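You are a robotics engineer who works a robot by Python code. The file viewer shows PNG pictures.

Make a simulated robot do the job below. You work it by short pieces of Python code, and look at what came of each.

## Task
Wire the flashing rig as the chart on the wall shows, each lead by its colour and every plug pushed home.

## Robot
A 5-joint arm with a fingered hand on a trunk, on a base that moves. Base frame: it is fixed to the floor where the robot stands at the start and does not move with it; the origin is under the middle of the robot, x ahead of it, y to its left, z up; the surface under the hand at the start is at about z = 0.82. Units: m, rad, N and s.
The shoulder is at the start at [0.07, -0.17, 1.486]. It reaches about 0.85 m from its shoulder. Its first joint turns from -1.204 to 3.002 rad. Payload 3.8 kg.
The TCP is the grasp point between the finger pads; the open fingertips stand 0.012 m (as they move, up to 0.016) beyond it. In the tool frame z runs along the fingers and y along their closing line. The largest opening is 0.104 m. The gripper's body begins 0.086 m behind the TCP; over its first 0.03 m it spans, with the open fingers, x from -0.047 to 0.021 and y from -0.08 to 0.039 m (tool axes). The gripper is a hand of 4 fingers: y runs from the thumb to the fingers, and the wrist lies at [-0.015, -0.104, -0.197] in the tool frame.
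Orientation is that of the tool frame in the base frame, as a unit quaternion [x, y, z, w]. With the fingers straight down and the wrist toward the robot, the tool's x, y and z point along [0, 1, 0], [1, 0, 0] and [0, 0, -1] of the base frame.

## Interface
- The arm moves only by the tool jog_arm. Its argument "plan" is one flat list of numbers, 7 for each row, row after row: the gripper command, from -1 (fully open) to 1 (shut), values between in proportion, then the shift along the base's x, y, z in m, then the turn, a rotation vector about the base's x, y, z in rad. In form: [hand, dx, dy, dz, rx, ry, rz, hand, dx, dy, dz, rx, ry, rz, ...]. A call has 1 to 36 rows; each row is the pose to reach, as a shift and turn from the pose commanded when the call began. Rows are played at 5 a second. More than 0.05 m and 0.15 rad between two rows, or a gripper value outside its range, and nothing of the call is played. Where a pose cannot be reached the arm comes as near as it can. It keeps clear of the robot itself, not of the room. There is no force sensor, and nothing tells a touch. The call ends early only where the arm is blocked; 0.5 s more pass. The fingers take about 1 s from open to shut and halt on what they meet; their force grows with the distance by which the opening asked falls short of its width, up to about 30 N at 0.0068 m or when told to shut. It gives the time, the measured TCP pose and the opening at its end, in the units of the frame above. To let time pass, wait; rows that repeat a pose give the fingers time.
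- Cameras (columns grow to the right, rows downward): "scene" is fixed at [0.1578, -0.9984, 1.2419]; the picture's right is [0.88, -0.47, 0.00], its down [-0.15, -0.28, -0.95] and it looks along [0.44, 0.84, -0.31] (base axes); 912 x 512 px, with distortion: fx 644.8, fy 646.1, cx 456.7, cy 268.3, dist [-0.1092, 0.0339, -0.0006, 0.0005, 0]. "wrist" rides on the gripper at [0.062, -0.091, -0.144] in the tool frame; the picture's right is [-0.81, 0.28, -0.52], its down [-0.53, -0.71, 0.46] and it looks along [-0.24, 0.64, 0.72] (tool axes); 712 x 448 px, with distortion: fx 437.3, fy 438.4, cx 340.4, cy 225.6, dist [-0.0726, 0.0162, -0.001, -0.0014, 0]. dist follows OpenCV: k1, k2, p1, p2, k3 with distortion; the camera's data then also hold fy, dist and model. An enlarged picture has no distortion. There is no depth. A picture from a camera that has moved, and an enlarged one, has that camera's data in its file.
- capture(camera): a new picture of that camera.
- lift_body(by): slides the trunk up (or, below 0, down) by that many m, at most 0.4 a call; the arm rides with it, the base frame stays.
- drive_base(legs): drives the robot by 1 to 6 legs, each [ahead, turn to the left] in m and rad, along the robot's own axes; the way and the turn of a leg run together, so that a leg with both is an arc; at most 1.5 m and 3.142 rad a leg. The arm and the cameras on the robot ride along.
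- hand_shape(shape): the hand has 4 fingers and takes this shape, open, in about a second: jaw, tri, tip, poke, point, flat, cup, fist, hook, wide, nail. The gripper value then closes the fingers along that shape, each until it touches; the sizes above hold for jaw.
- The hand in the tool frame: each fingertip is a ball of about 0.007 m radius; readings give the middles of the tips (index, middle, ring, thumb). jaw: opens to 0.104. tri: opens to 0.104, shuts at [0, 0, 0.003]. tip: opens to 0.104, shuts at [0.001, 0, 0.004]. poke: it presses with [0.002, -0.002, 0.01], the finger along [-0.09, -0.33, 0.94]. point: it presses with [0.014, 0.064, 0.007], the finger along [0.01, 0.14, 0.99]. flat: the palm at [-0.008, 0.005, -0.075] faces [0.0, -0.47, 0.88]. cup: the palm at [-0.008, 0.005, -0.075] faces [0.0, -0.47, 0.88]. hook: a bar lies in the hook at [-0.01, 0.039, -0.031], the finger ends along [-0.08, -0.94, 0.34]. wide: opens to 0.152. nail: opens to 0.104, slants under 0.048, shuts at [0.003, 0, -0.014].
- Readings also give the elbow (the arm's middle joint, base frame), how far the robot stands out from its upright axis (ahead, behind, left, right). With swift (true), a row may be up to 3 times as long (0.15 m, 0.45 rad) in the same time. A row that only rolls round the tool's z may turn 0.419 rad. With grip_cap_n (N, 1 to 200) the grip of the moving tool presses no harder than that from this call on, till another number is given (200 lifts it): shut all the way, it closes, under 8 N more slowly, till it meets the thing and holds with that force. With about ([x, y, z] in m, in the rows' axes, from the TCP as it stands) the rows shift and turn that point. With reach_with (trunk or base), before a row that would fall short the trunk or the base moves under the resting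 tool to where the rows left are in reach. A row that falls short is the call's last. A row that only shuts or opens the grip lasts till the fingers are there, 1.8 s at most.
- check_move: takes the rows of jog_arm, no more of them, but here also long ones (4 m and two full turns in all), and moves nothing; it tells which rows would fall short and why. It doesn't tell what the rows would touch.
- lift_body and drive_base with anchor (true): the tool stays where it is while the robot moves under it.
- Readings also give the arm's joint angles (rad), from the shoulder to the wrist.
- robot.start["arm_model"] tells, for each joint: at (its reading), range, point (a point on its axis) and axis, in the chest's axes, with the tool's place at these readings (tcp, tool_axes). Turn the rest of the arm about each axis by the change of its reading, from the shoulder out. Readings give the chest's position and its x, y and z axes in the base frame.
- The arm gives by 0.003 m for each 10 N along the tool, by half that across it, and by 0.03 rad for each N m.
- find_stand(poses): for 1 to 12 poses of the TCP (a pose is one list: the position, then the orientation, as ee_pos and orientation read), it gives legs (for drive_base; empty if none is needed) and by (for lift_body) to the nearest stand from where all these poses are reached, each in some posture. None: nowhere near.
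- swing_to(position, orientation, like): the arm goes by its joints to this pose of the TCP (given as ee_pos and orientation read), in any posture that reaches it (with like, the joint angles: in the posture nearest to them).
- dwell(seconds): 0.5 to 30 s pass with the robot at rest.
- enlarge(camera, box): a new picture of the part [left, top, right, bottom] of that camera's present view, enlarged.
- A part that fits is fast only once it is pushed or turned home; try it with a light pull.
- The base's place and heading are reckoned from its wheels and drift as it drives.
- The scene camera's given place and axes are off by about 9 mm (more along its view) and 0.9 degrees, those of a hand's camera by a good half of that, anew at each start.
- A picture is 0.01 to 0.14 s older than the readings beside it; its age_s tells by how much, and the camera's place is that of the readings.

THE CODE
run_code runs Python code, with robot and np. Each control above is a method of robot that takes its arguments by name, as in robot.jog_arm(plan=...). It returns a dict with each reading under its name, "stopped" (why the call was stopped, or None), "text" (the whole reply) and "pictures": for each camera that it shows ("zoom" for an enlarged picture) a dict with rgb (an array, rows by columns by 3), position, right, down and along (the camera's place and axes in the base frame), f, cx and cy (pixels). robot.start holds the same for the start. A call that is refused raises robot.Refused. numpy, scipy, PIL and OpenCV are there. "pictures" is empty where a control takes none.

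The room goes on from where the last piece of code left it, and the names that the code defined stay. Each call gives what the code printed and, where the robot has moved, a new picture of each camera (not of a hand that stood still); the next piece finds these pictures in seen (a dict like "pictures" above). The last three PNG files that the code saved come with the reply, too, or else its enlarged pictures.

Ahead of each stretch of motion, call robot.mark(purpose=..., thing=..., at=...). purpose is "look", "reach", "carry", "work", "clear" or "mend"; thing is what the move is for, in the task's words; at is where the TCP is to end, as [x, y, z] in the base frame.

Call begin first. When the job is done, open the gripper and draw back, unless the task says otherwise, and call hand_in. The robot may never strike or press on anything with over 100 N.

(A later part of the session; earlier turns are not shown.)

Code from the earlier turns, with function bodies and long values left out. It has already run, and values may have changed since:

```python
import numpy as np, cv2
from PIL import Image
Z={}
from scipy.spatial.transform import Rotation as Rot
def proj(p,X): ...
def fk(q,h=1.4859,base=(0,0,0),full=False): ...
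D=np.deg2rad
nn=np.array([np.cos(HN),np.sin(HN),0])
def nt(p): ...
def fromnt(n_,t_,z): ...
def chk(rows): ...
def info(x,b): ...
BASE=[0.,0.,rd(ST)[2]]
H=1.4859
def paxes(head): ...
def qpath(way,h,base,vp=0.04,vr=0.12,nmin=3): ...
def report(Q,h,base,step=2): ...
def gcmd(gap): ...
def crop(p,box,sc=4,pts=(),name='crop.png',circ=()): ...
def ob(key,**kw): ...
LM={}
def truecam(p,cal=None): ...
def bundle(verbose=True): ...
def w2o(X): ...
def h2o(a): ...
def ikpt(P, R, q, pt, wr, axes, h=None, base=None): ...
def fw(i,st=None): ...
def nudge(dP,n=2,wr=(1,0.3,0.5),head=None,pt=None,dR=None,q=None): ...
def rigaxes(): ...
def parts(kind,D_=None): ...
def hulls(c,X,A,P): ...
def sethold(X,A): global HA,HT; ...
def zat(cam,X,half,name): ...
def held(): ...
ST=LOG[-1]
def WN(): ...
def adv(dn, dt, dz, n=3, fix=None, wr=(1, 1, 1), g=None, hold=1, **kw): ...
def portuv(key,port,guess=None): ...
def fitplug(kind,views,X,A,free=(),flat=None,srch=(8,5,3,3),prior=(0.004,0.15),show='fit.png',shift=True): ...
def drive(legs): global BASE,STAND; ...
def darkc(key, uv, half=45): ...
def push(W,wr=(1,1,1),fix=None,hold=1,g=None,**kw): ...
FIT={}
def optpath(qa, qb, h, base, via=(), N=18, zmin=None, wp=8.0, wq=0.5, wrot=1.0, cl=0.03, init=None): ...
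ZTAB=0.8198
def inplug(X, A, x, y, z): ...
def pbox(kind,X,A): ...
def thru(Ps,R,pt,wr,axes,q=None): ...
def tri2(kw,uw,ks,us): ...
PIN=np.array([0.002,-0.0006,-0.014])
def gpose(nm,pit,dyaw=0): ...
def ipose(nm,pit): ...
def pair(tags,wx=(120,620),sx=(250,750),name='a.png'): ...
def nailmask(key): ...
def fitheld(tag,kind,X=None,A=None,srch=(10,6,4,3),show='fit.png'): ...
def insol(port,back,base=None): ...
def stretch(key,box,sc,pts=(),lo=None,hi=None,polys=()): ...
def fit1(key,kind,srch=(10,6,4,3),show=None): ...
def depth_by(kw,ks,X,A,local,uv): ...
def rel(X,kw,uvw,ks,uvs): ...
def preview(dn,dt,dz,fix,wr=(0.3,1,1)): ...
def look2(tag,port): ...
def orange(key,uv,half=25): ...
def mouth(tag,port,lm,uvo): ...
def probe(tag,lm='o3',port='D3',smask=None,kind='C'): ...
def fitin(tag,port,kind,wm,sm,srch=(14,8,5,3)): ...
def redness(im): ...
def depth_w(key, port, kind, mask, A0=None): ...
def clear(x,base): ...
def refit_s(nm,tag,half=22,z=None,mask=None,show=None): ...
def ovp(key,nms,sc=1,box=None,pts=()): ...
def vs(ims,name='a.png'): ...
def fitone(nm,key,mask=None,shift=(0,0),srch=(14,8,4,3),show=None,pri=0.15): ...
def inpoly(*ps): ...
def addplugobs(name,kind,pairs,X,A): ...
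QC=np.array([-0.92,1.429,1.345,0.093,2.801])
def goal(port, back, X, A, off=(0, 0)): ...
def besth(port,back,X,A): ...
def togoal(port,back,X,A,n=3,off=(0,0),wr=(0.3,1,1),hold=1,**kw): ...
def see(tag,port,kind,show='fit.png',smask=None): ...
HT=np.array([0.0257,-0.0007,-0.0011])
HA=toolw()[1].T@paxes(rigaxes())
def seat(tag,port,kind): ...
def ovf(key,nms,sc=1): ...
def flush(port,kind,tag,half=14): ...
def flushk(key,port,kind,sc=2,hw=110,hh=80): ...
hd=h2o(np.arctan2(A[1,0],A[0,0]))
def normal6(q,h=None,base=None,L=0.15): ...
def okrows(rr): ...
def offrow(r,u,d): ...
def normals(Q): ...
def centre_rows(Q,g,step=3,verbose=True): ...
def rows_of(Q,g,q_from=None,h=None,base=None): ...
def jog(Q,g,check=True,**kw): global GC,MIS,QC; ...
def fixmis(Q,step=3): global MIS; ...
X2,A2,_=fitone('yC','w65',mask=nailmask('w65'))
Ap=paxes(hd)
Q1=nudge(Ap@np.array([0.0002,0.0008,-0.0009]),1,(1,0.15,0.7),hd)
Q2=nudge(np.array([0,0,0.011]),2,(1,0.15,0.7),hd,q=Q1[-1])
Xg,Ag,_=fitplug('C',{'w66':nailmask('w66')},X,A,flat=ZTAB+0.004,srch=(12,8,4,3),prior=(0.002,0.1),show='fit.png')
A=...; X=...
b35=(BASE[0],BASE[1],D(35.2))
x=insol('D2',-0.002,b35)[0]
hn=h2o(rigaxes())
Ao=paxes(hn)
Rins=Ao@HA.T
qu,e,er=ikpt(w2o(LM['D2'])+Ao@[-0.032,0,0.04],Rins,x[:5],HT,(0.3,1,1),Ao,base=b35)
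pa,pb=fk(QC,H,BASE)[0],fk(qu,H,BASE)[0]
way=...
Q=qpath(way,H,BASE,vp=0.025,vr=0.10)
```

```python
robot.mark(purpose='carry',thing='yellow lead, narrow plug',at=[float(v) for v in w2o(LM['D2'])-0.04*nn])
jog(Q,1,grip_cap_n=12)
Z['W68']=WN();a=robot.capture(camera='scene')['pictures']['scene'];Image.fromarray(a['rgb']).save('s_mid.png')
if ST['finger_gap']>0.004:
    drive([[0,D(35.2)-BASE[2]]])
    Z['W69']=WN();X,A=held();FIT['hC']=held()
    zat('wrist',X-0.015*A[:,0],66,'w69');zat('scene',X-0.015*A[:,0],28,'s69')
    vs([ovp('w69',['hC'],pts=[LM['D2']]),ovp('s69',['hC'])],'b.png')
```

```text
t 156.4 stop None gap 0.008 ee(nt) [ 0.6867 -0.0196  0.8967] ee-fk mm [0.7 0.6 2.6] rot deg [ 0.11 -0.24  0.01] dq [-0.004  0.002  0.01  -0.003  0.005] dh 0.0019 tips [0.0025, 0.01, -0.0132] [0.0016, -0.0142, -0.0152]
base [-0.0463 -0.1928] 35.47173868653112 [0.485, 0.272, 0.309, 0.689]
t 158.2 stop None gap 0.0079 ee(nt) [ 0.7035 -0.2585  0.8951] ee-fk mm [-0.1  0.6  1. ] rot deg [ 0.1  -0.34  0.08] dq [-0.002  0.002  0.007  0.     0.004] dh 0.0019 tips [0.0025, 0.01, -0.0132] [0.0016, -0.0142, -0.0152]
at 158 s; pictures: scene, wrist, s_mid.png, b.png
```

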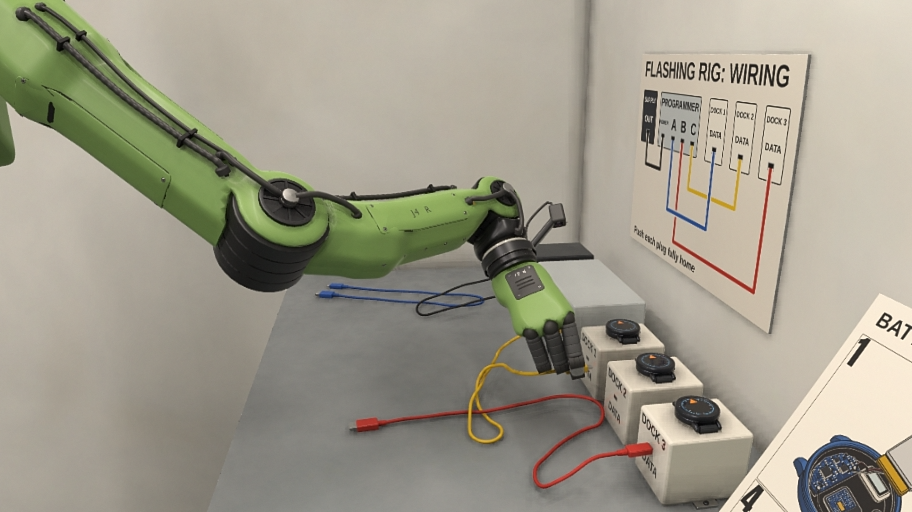

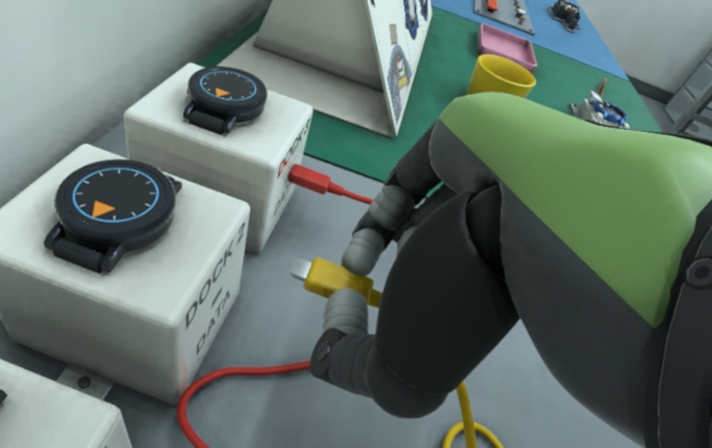

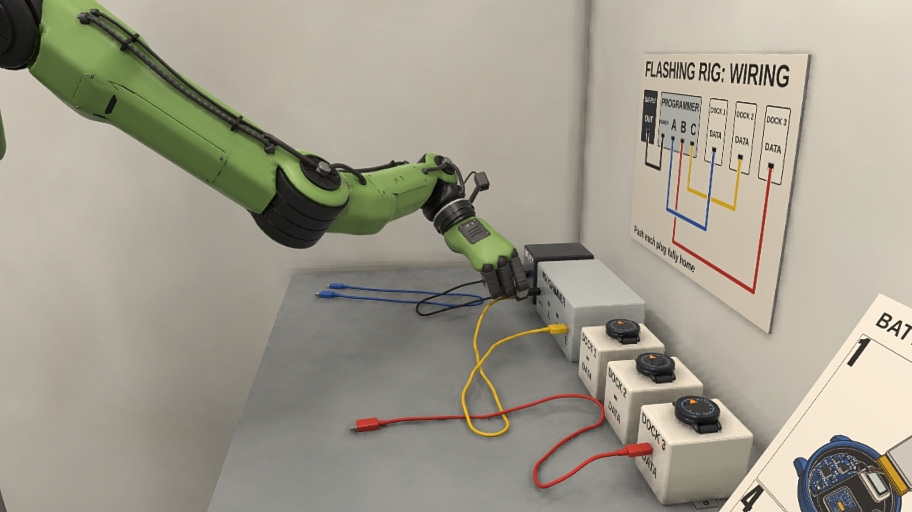

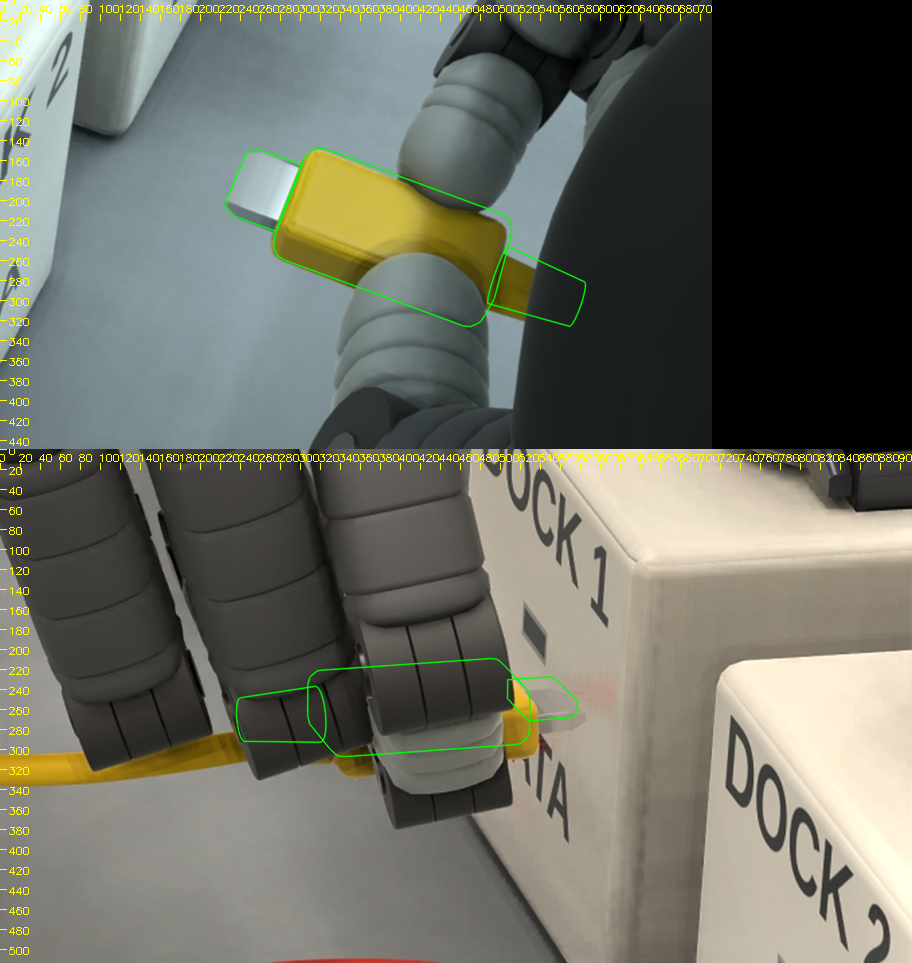

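```python
zat('wrist',LM['D2'],30,'w69c');zat('scene',LM['D2'],12,'s69c')
for nm,hf in (('o2',22),('o3',12)):
    g_=proj(truecam(Z['W69']),LM[nm])[0];u_=orange('W69',g_,hf);print(nm,g_,u_);ob('W69',**{nm:(*u_,0.4)})
print(portuv('w69c','D2'),portuv('s69c','D2'))
Image.fromarray(np.hstack([stretch('w69c',np.array([156,24,556,424]),1,pts=[portuv('w69c','D2')]),stretch('s69c',np.array([256,56,756,456]),1,pts=[portuv('s69c','D2')])])).save('a.png')
```

```text
o2 [108.7513 202.1437] [100.6664 208.382 ]
o3 [224.4332  89.5008] [220.3574  91.9564]
[358.6931 222.2963] [455.1663 255.8357]
at 158 s; pictures: a.png
```

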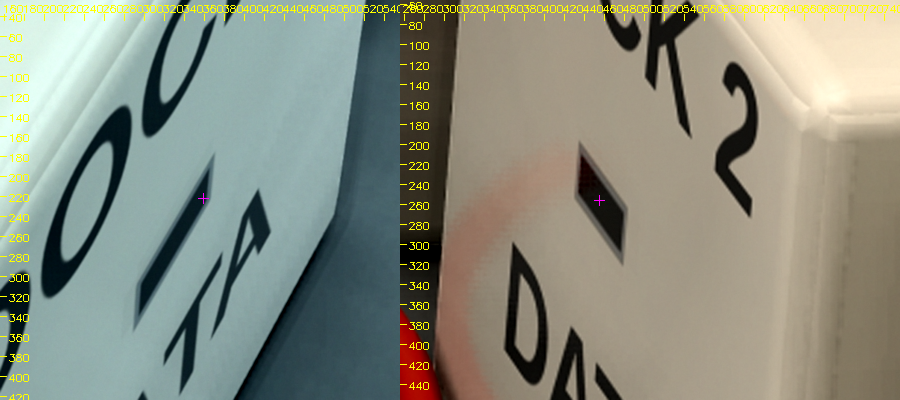

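```python
ob('w69c',D2=(*darkc('w69c',(331,264),110),2.0));ob('s69c',D2=(*darkc('s69c',(457,258),80),2.0))
bundle()
X,A=held();c=truecam(Z['s69']);print(proj(c,X)[0])
X,A=fitheld('69','C',srch=(14,8,4,3));Aw=paxes(rigaxes());print('port-tip',1000*Aw.T@(LM['D2']-X))
for b in (0.004,0,-0.003): print(b,info(besth('D2',b,X,A),BASE),besth('D2',b,X,A)[5],H)
```

```text
w69c blob px 2305 extent 72 148
s69c blob px 2164 extent 47 99
cost 55.54097739253946 w [ 0.0007  0.0028 -0.0025 -0.0089  0.0002 -0.0064] s [-0.0043  0.0062 -0.0158  0.0031 -0.0016  0.0047] stands {0: array([0., 0., 0.]), 1: array([ 0.001 , -0.0011,  0.0111]), 2: array([0.0015, 0.0029, 0.0044]), 3: array([ 0.0035,  0.0009, -0.0023]), 4: array([0.0026, 0.002 , 0.0042]), 5: array([0.0024, 0.0002, 0.001 ])}
  big w3_k f0 [-4.7918 -0.3501]
  big W17 B [ 1.359 -3.064]
[576.7635 264.212 ]
fit C n 141 med|r| 0.34 tip [ 0.729  -0.2538  0.9071] head 0.05 pitch 2.95 roll -5.04 ray miss mm 0.10
HT [ 0.0248 -0.0019 -0.0038] axis [ 0.9558 -0.0099  0.294 ]
tips in plug frame [array([-24.2, -11.6,   2.8]), array([-25.4,  12.7,   3.6])]
port-tip [ 30.6635  -1.593  -41.8796]
0.004 q=[ 0.41  0.8   0.84 -1.57  2.2 ] h=1.30 sv=0.088 dn=-1.3 dt=-0.9 dz=0.6 cl=0.03 1.296754575725769 1.2998292840239345
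0 q=[ 0.42  0.81  0.84 -1.58  2.19] h=1.29 sv=0.088 dn=-1.3 dt=-1.0 dz=0.6 cl=0.03 1.2884873767992548 1.2998292840239345
-0.003 q=[ 0.43  0.82  0.85 -1.59  2.18] h=1.28 sv=0.089 dn=-1.4 dt=-1.0 dz=0.6 cl=0.03 1.2818922280313434 1.2998292840239345
at 158 s; pictures: fit.png
```

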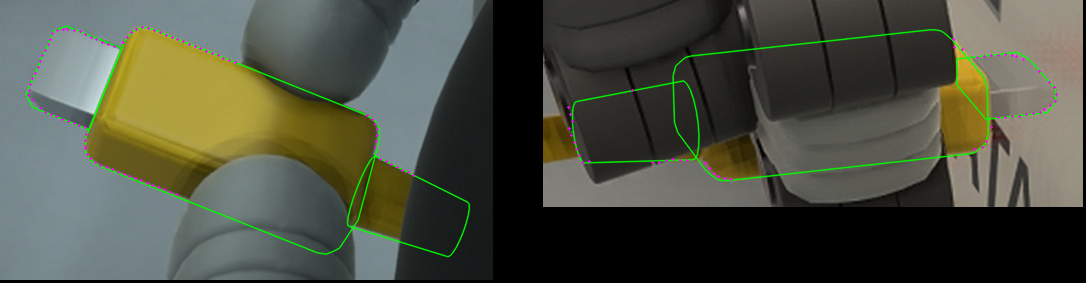

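```python
togoal('D2',0.010,X,A,n=6)
see('70','D2','C')
X,A=fitheld('70','C');print('port-tip',1000*Aw.T@(LM['D2']-X))
zat('wrist',LM['D2']-0.004*nn,34,'w70b');zat('scene',LM['D2']-0.004*nn,12,'s70b')
def two(tag,port,pw=None,ps=None):
    u,v=portuv('s'+tag+'b',port).astype(int);u2,v2=portuv('w'+tag+'b',port).astype(int)
    Image.fromarray(np.hstack([stretch('s'+tag+'b',np.array([u-110,v-100,u+50,v+100]),3,pts=[portuv('s'+tag+'b',port) if ps is None else ps]),stretch('w'+tag+'b',np.array([u2-90,v2-150,u2+150,v2+150]),2,pts=[portuv('w'+tag+'b',port) if pw is None else pw])])).save('a.png')
    print('port px wrist',portuv('w'+tag+'b',port),'scene',portuv('s'+tag+'b',port))
two('70','D2')
```

```text
end err mm 0.00 rot [-0.59  0.   -0.02] q [ 0.38  0.8   0.87 -1.59  2.22]
t 159.7 stop None gap 0.0079 ee(nt) [ 0.7248 -0.2613  0.8548] ee-fk mm [ 1.1 -1.6  1.6] rot deg [ 0.14 -0.69 -0.1 ] dq [-0.008  0.002  0.01   0.004  0.012] dh 0.0019 tips [0.0025, 0.01, -0.0132] [0.0016, -0.0142, -0.0152]
fit C n 132 med|r| 0.48 tip [ 0.7495 -0.2569  0.8648] head -1.07 pitch -1.25 roll 1.58 ray miss mm 0.07
HT [ 0.0247 -0.0015 -0.0033] axis [0.9473 0.006  0.3203]
tips in plug frame [array([-24.2, -11.4,   3.1]), array([-25.8,  12.8,   3. ])]
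port-tip [10.108   1.6697  0.4115]
port px wrist [295.1215 198.3744] scene [502.2169 253.2145]
at 160 s; pictures: scene, wrist, b.png, fit.png, a.png
```

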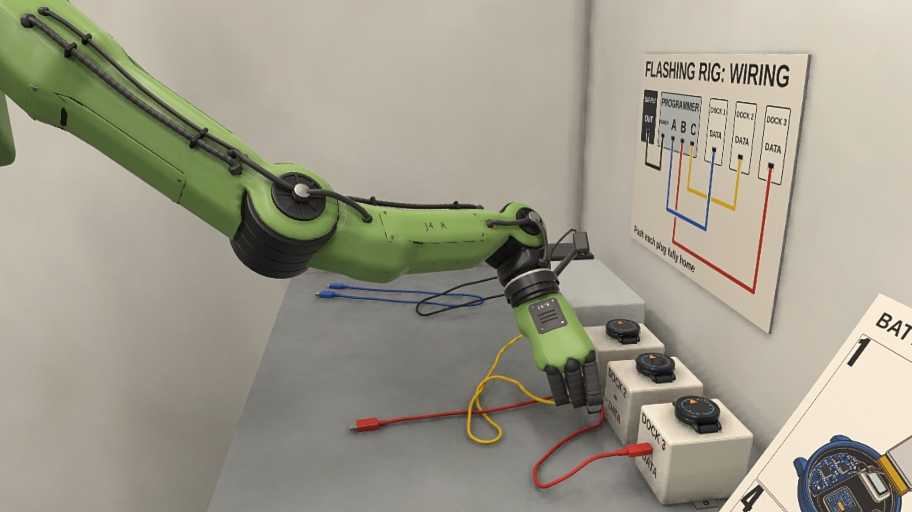

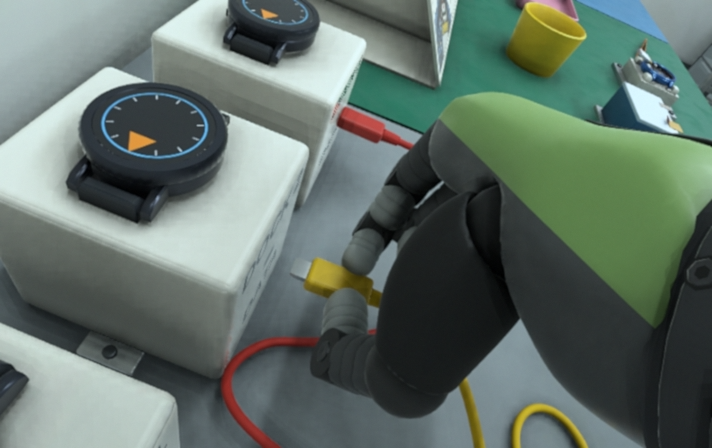

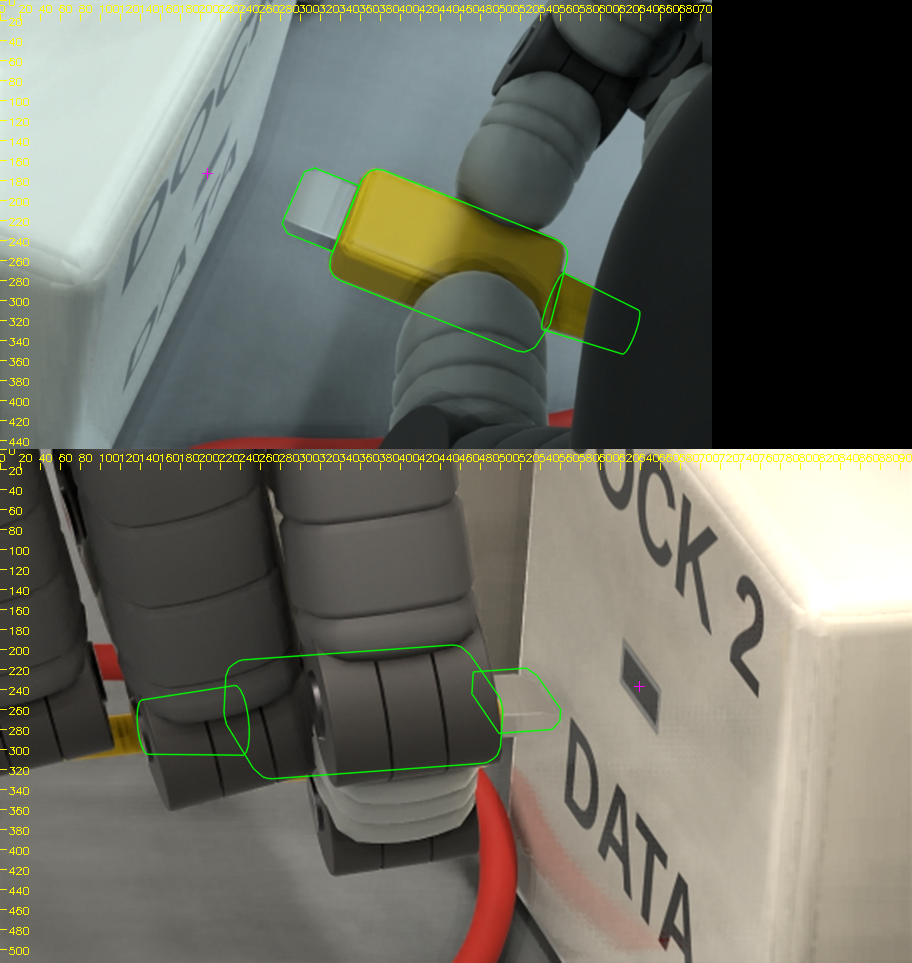

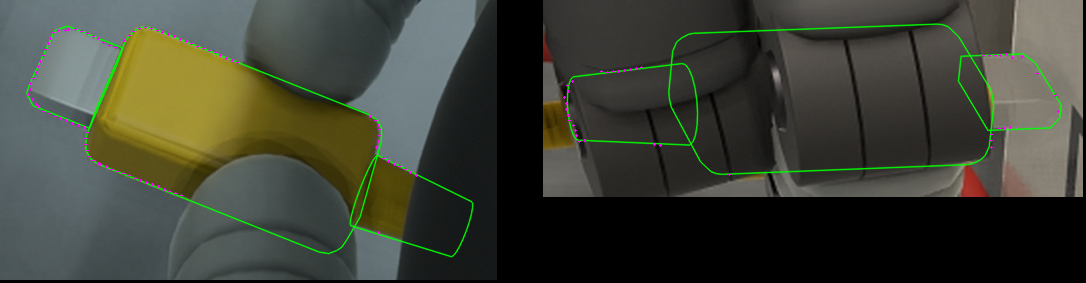

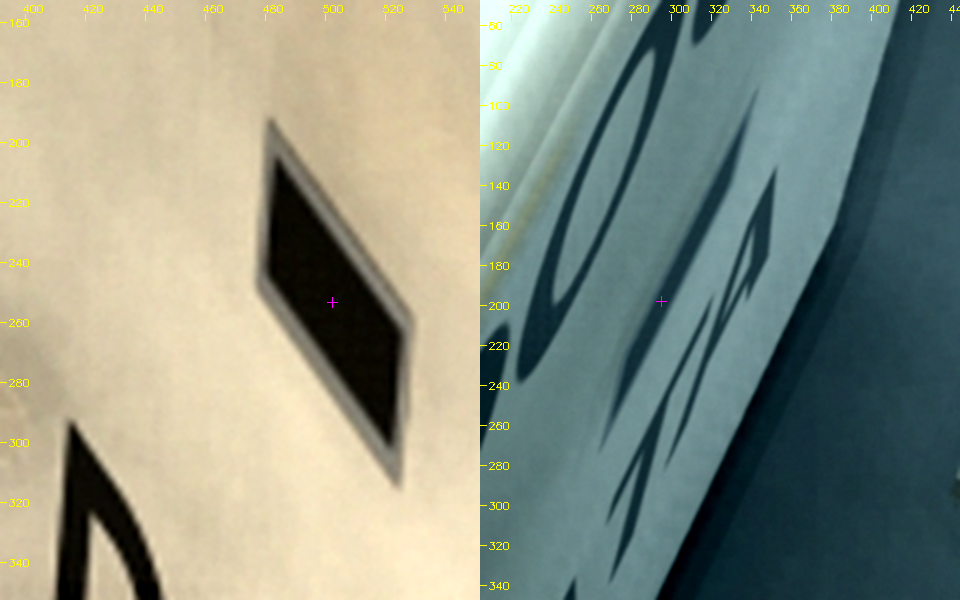

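```python
ob('w70b',D2=(303.5,182,2.0));ob('W70',o2=(*orange('W70',proj(truecam(Z['W70']),LM['o2'])[0],25),0.4));bundle(False)
X,A=held()
X,A,_=fitplug('C',{'w70':nailmask('w70'),'s70':inpoly([503,205,590,300])},X,A,srch=(12,6,4,3),prior=(0.002,0.05),show='fit.png');sethold(X,A)
r_=rel(X,'w70b',(303.5,182),'s70b',(503,253.5));print(1000*Aw.T@(LM['D2']-X))
Image.fromarray(stretch('s70',np.array([470,190,690,310]),4,lo=90,hi=200,polys=[hulls(truecam(Z['s70']),X,A,parts('C'))[0][0]])).save('a.png')
```

```text
fit C n 104 med|r| 0.39 tip [ 0.7496 -0.2558  0.8645] head 1.01 pitch 1.44 roll -0.01 ray miss mm 0.06
HT [ 0.0248 -0.0017 -0.0034] axis [ 0.9614 -0.0279  0.2738]
port-tip mm [10.06  0.53  0.77] miss 0.05
[10.0403  0.5858  0.7688]
at 160 s; pictures: fit.png, a.png
```

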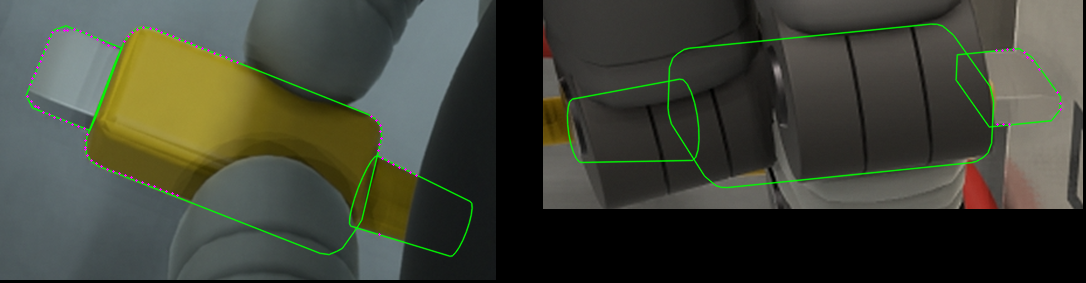

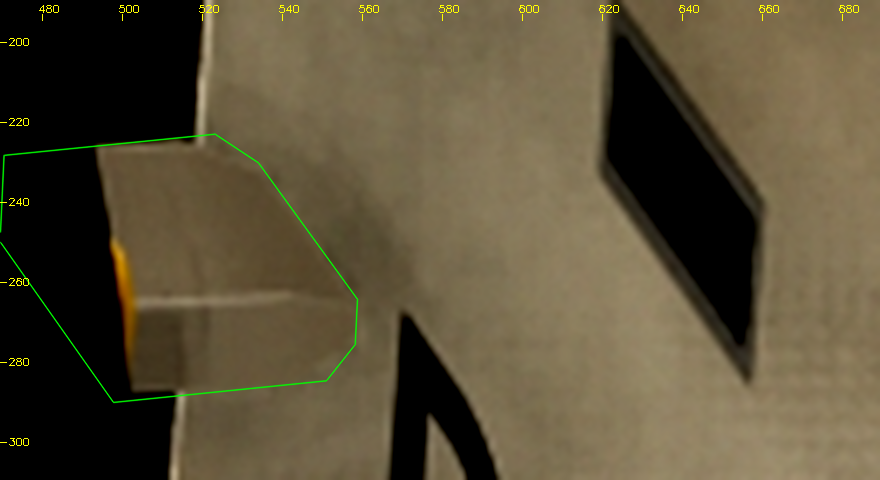

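```python
A=Aw@Rot.from_rotvec(np.deg2rad([0.8,0.4,-0.4])).as_matrix();sethold(X,A)
togoal('D2',0.0012,X,A,n=3)
def mouth2(tag,port,lm,kind='C'):
    k='W'+tag;Z[k]=WN();X,A=held();zat('wrist',X-0.008*A[:,0],66,'w'+tag);zat('scene',LM[port]-0.004*nn,12,'s'+tag+'b');zat('wrist',LM[port]-0.004*nn,34,'w'+tag+'b')
    if lm: ob(k,**{lm:(*orange(k,proj(truecam(Z[k]),LM[lm])[0],25),0.3)});bundle(False)
    X,A=fit1('w'+tag,kind);c=truecam(Z['s'+tag+'b']);Aw=paxes(rigaxes())
    print('port-tip (wrist only)',1000*Aw.T@(LM[port]-X))
    u,v=proj(c,LM[port])[0].astype(int);u2,v2=portuv('w'+tag+'b',port).astype(int);bx=np.array([u-100,v-100,u+60,v+100])
    Image.fromarray(np.hstack([stretch('s'+tag+'b',bx,3,lo=40,hi=190),stretch('s'+tag+'b',bx,3,pts=[proj(c,LM[port])[0]],lo=40,hi=190,polys=[hulls(c,X,A,parts(kind))[0][0]]),stretch('w'+tag+'b',np.array([u2-70,v2-150,u2+110,v2+150]),2,pts=[portuv('w'+tag+'b',port)])])).save('a.png')
    return X,A
X,A=mouth2('71','D2','o2')
```

```text
HT [ 0.0248 -0.0017 -0.0034] axis [ 0.9521 -0.0049  0.3058]
end err mm 0.00 rot [ 1.85 -0.01  0.05] q [ 0.41  0.8   0.83 -1.54  2.2 ]
t 160.8 stop None gap 0.0057 ee(nt) [ 0.7327 -0.2583  0.8563] ee-fk mm [0.1 0.8 2.6] rot deg [ 0.08 -0.41  0.09] dq [ 0.001  0.002  0.004 -0.001  0.002] dh 0.0019 tips [0.0036, 0.0095, -0.0126] [0.0029, -0.0136, -0.0152]
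fit C n 76 med|r| 0.35 tip [ 0.7591 -0.2536  0.8666] head 1.82 pitch 0.90 roll 4.81 ray miss mm 0.00
port-tip (wrist only) [ 0.5342 -1.5967 -1.3426]
at 161 s; pictures: scene, wrist, a.png
```

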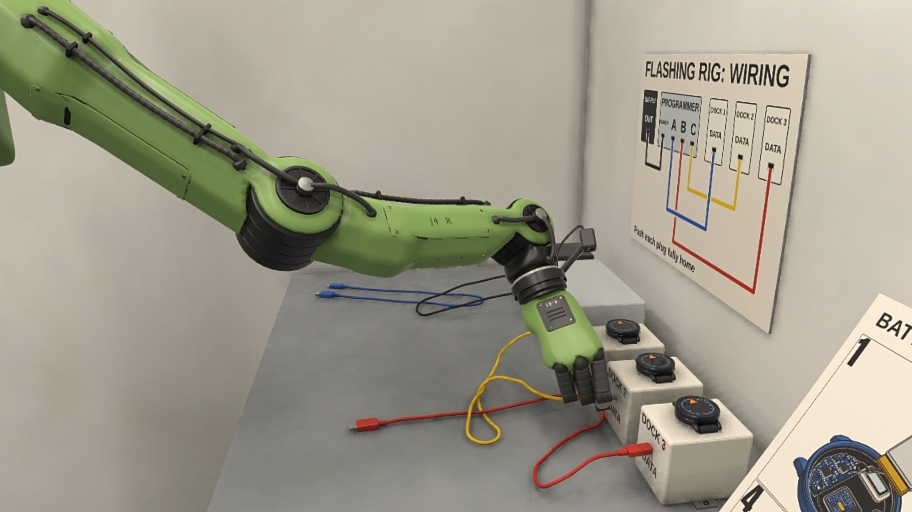

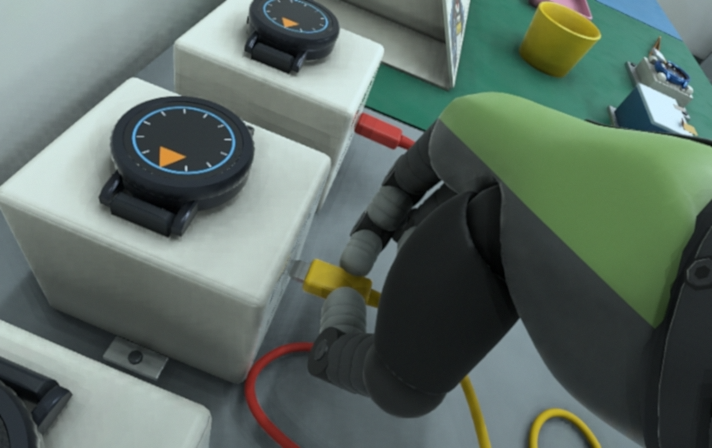

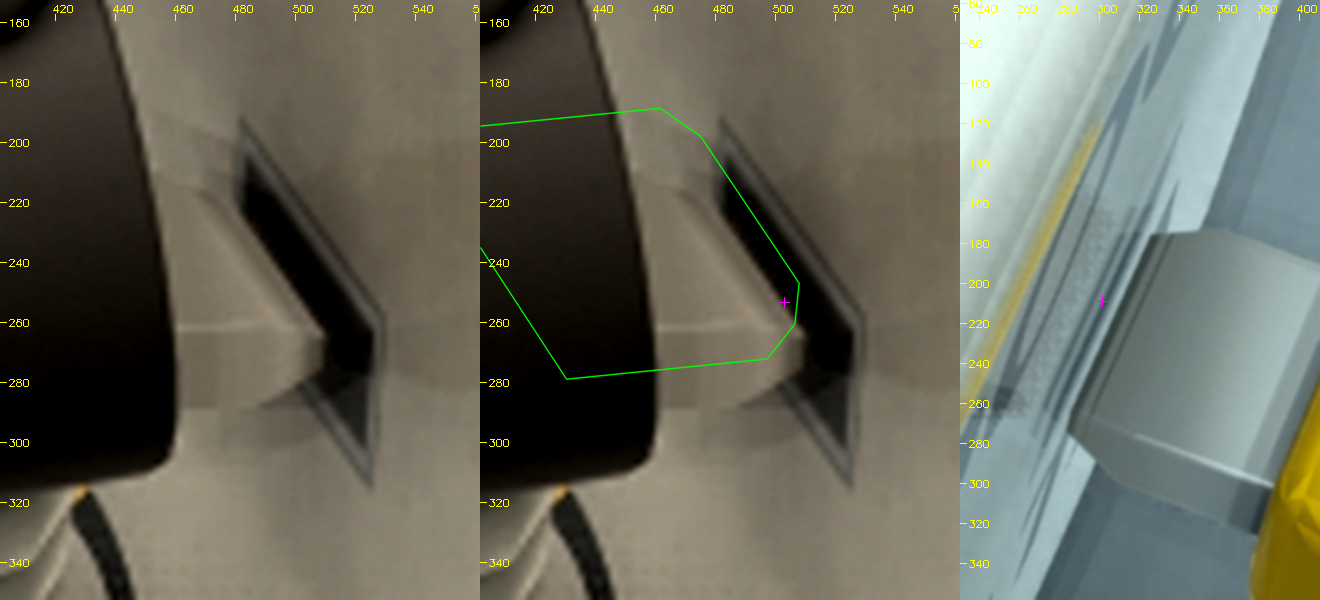

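```python
c=truecam(Z['s71b'])
X1=depth_by('w71','s71b',X,A,(0,-3.5,0),np.array([509,270.]));print(1000*Aw.T@(LM['D2']-X1))
X2,A2,_=fitplug('C',{'w71':nailmask('w71'),'s71b':inpoly([463,200,530,300])},X1,A,srch=(8,5,4,3),prior=(0.002,0.05),show='fit.png');print(1000*Aw.T@(LM['D2']-X2))
print(rel(X2,'w71b',(305,204),'s71b',(503,253.5)))
a=crop(Z['w70'],[260,130,660,400],2,name=None);b=crop(Z['w71'],[260,130,660,400],2,name=None);vs([a,b],'b.png')
```

```text
depth shift mm 1.28 resid px [ 1.2 -0.2]
[ 0.472  -0.8684 -0.2911]
fit C n 98 med|r| 0.28 tip [ 0.759  -0.2542  0.8656] head 1.25 pitch 0.00 roll 4.23 ray miss mm 0.09
[ 0.6034 -0.9836 -0.3664]
port-tip mm [ 0.51 -1.3  -0.2 ] miss 0.02
[ 0.5099 -1.3012 -0.2017]
at 161 s; pictures: fit.png, b.png
```

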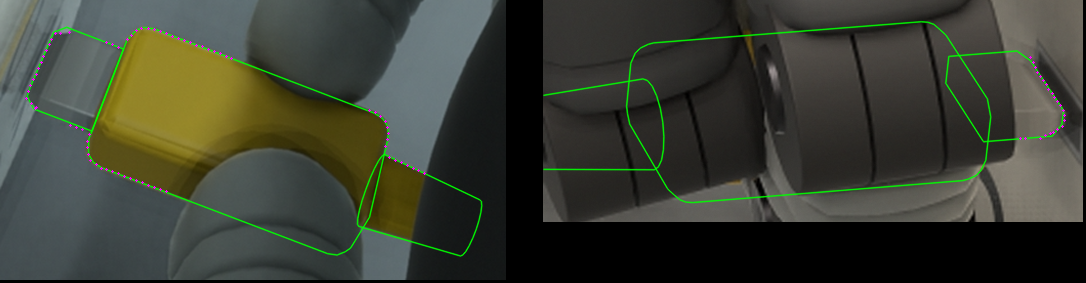

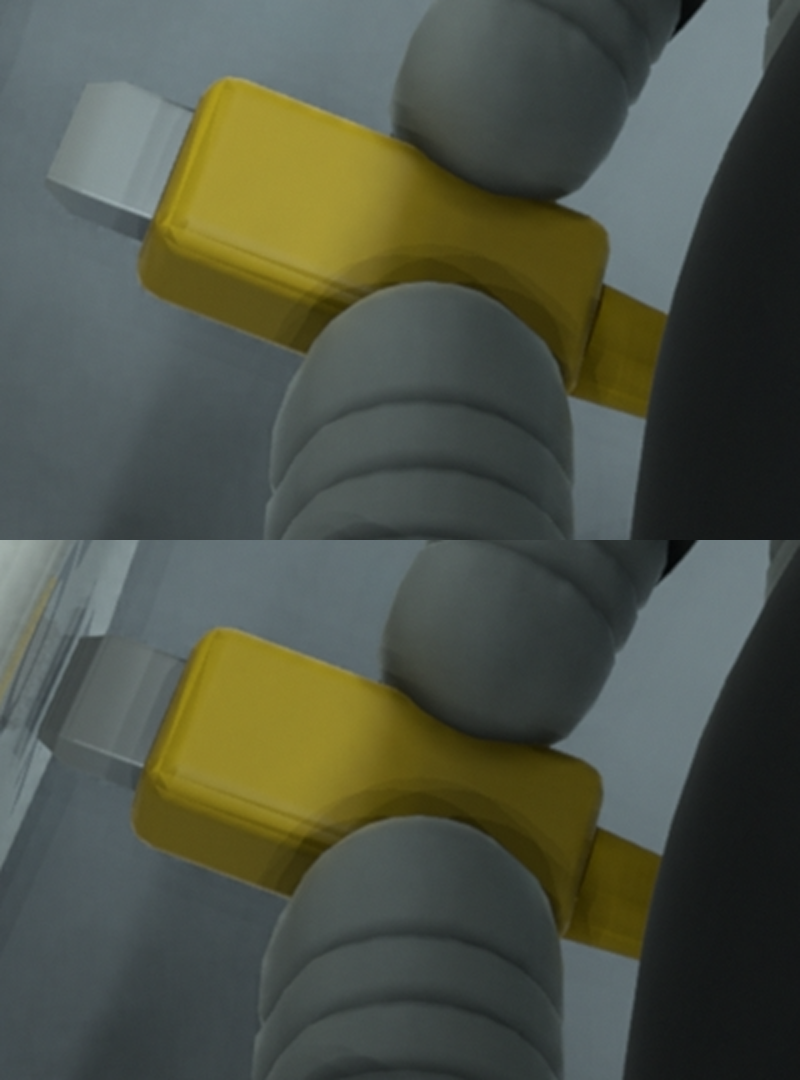

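```python
A=Aw@Rot.from_rotvec(np.deg2rad([1.5,0.0,0.6])).as_matrix();sethold(X2,A)
robot.mark(purpose='work',thing='line up and push the yellow narrow plug into DOCK 2',at=[float(v) for v in fk(QC,H,BASE)[0]+0.008*nn])
adv(0.1,-1.1,-0.25,n=1,wr=(0.3,1,1),hold=0)
X,A=mouth2('72','D2','o2')
```

```text
HT [ 0.0246 -0.0016 -0.0021] axis [ 0.9538 -0.0131  0.3   ]
end err mm 0.00 rot [-0.08  0.   -0.  ] q [ 0.41  0.8   0.83 -1.54  2.2 ]
t 161.3 stop None gap 0.0057 ee(nt) [ 0.7339 -0.2586  0.8556] ee-fk mm [1.2 1.6 2.1] rot deg [ 0.03 -0.32  0.07] dq [ 0.     0.001  0.005 -0.001  0.002] dh 0.0019 tips [0.0036, 0.0095, -0.0126] [0.0029, -0.0136, -0.0152]
fit C n 76 med|r| 0.26 tip [ 0.7591 -0.2547  0.865 ] head 1.78 pitch -0.09 roll 3.27 ray miss mm 0.00
port-tip (wrist only) [ 0.4853 -0.5041  0.2357]
at 161 s; pictures: scene, wrist, a.png
```

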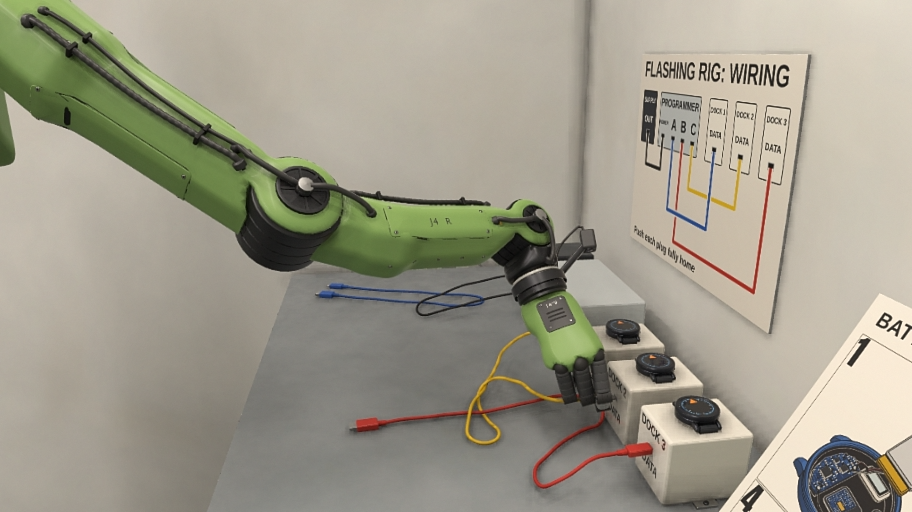

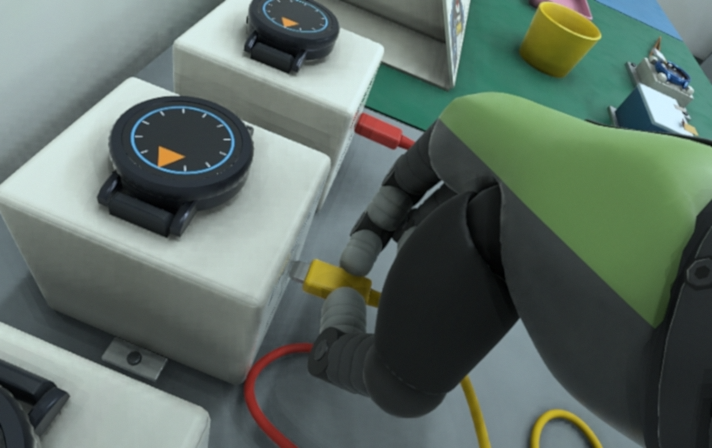

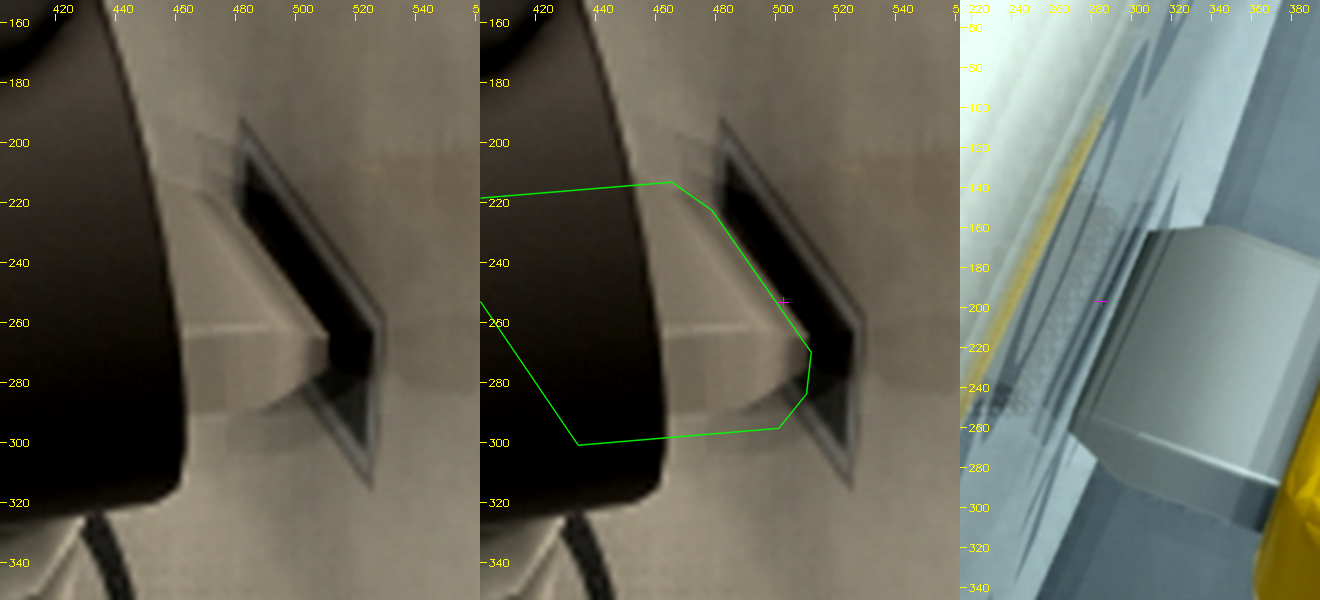

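```python
X1=depth_by('w72','s72b',X,A,(0,-3.5,0),np.array([510.5,271.]));print(1000*Aw.T@(LM['D2']-X1))
X2,A2,_=fitplug('C',{'w72':nailmask('w72'),'s72b':inpoly([466,200,530,300])},X1,A,srch=(8,5,4,3),prior=(0.002,0.05),show=None);print(1000*Aw.T@(LM['D2']-X2))
c=truecam(Z['w72b']);so=[LM['D2']+Aw@np.array([0,y,z])/1000 for y,z in((4.9,2.05),(-4.9,2.05),(-4.9,-2.05),(4.9,-2.05))]
cs=truecam(Z['s72b'])
Image.fromarray(np.hstack([stretch('w72b',np.array([220,90,380,320]),3,lo=30,hi=130),stretch('w72b',np.array([220,90,380,320]),3,lo=30,hi=130,polys=[proj(c,np.array(so)),hulls(c,X2,A2,parts('C'))[0][0]]),stretch('s72b',np.array([440,150,560,380]),3,lo=30,hi=130,polys=[proj(cs,np.array(so)),hulls(cs,X2,A2,parts('C'))[0][0]])])).save('a.png')
```

```text
depth shift mm -0.46 resid px [-0.5  0.1]
[ 0.5074 -0.767  -0.1437]
fit C n 99 med|r| 0.28 tip [ 0.759  -0.2543  0.8656] head 2.46 pitch 0.84 roll 4.17 ray miss mm 0.09
[ 0.5811 -0.9289 -0.3341]
at 161 s; pictures: a.png
```

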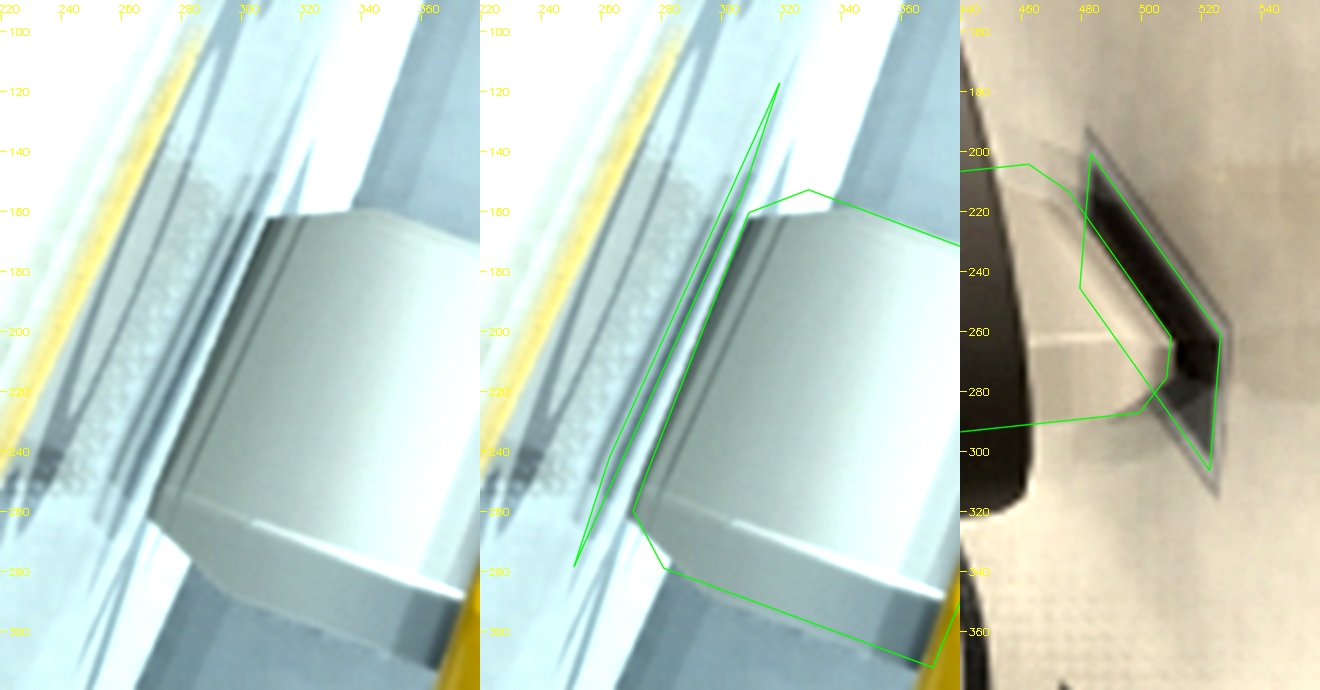

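```python
sethold(X2,Aw@Rot.from_rotvec(np.deg2rad([1.5,0.0,0.8])).as_matrix())
push([(1.1,-0.4,0),(2.3,-0.4,0),(3.5,-0.4,0)],wr=(0.4,1,1),hold=0)
X,A=mouth2('73','D2','o2')
```

```text
HT [ 0.0248 -0.0023 -0.0025] axis [ 0.954  -0.0172  0.2993]
end rot err [ 0.45 -0.01  0.02] pos 0.00
t 162.4 stop None gap 0.0063 ee(nt) [ 0.7354 -0.2609  0.8558] ee-fk mm [-0.8 -0.4  2.3] rot deg [ 0.02 -0.34  0.23] dq [-0.004  0.002  0.008 -0.001  0.003] dh 0.0014 tips [0.004, 0.0102, -0.0131] [0.0019, -0.0133, -0.0155]
fit C n 80 med|r| 0.32 tip [ 0.7612 -0.2547  0.8654] head 1.39 pitch -3.45 roll 5.48 ray miss mm 0.00
port-tip (wrist only) [-1.5413 -0.5055 -0.0938]
at 162 s; pictures: scene, wrist, a.png
```

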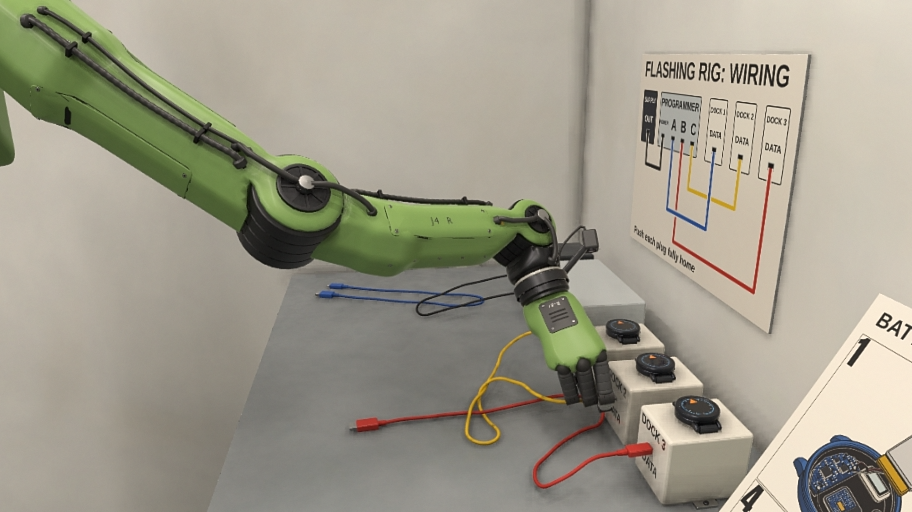

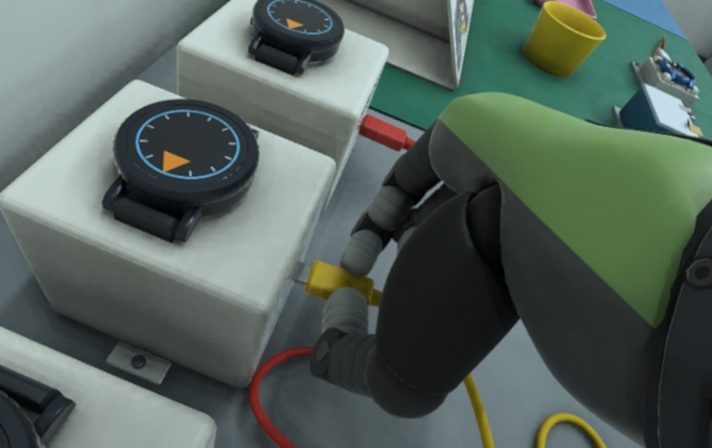

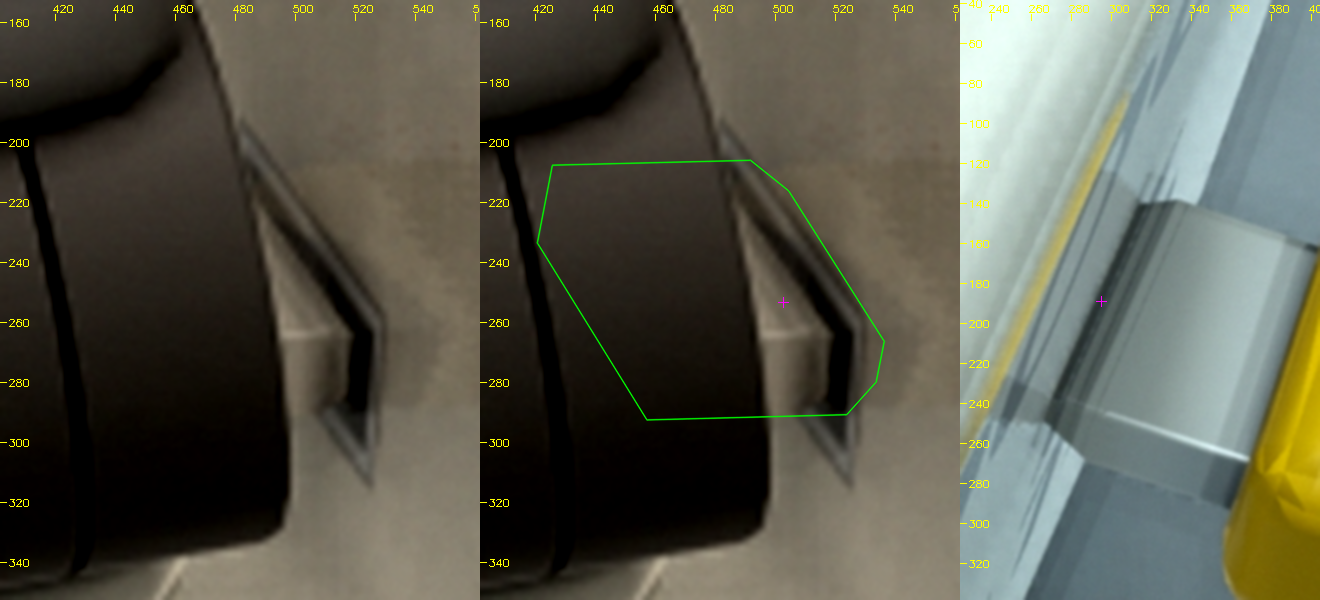

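```python
push([(0.3,-0.6,0.2),(2,-0.8,0.3),(3.7,-0.7,0.3),(5.2,-0.5,0.3)],wr=(0.4,1,1),hold=0,grip_cap_n=200)
seat('74','D2','C')
print('tips rel port',[np.round(1000*Aw.T@(fw(i)-LM['D2']),1) for i in (0,3)])
```

```text
end rot err [ 0.7  -0.01  0.04] pos 0.00
t 163.6 stop None gap 0.0046 ee(nt) [ 0.7373 -0.2611  0.856 ] ee-fk mm [-4.1 -0.2  2.3] rot deg [-0.31 -0.27  0.01] dq [-0.011  0.     0.019 -0.009  0.008] dh 0.0006 tips [0.0043, 0.0104, -0.012] [0.0009, -0.0131, -0.0147]
rigid-model depth mm 3.4249151494860697
tips rel port [array([-19. , -13.8,   3.6]), array([-23. ,   9.7,   4.8])]
at 164 s; pictures: scene, wrist, b.png
```

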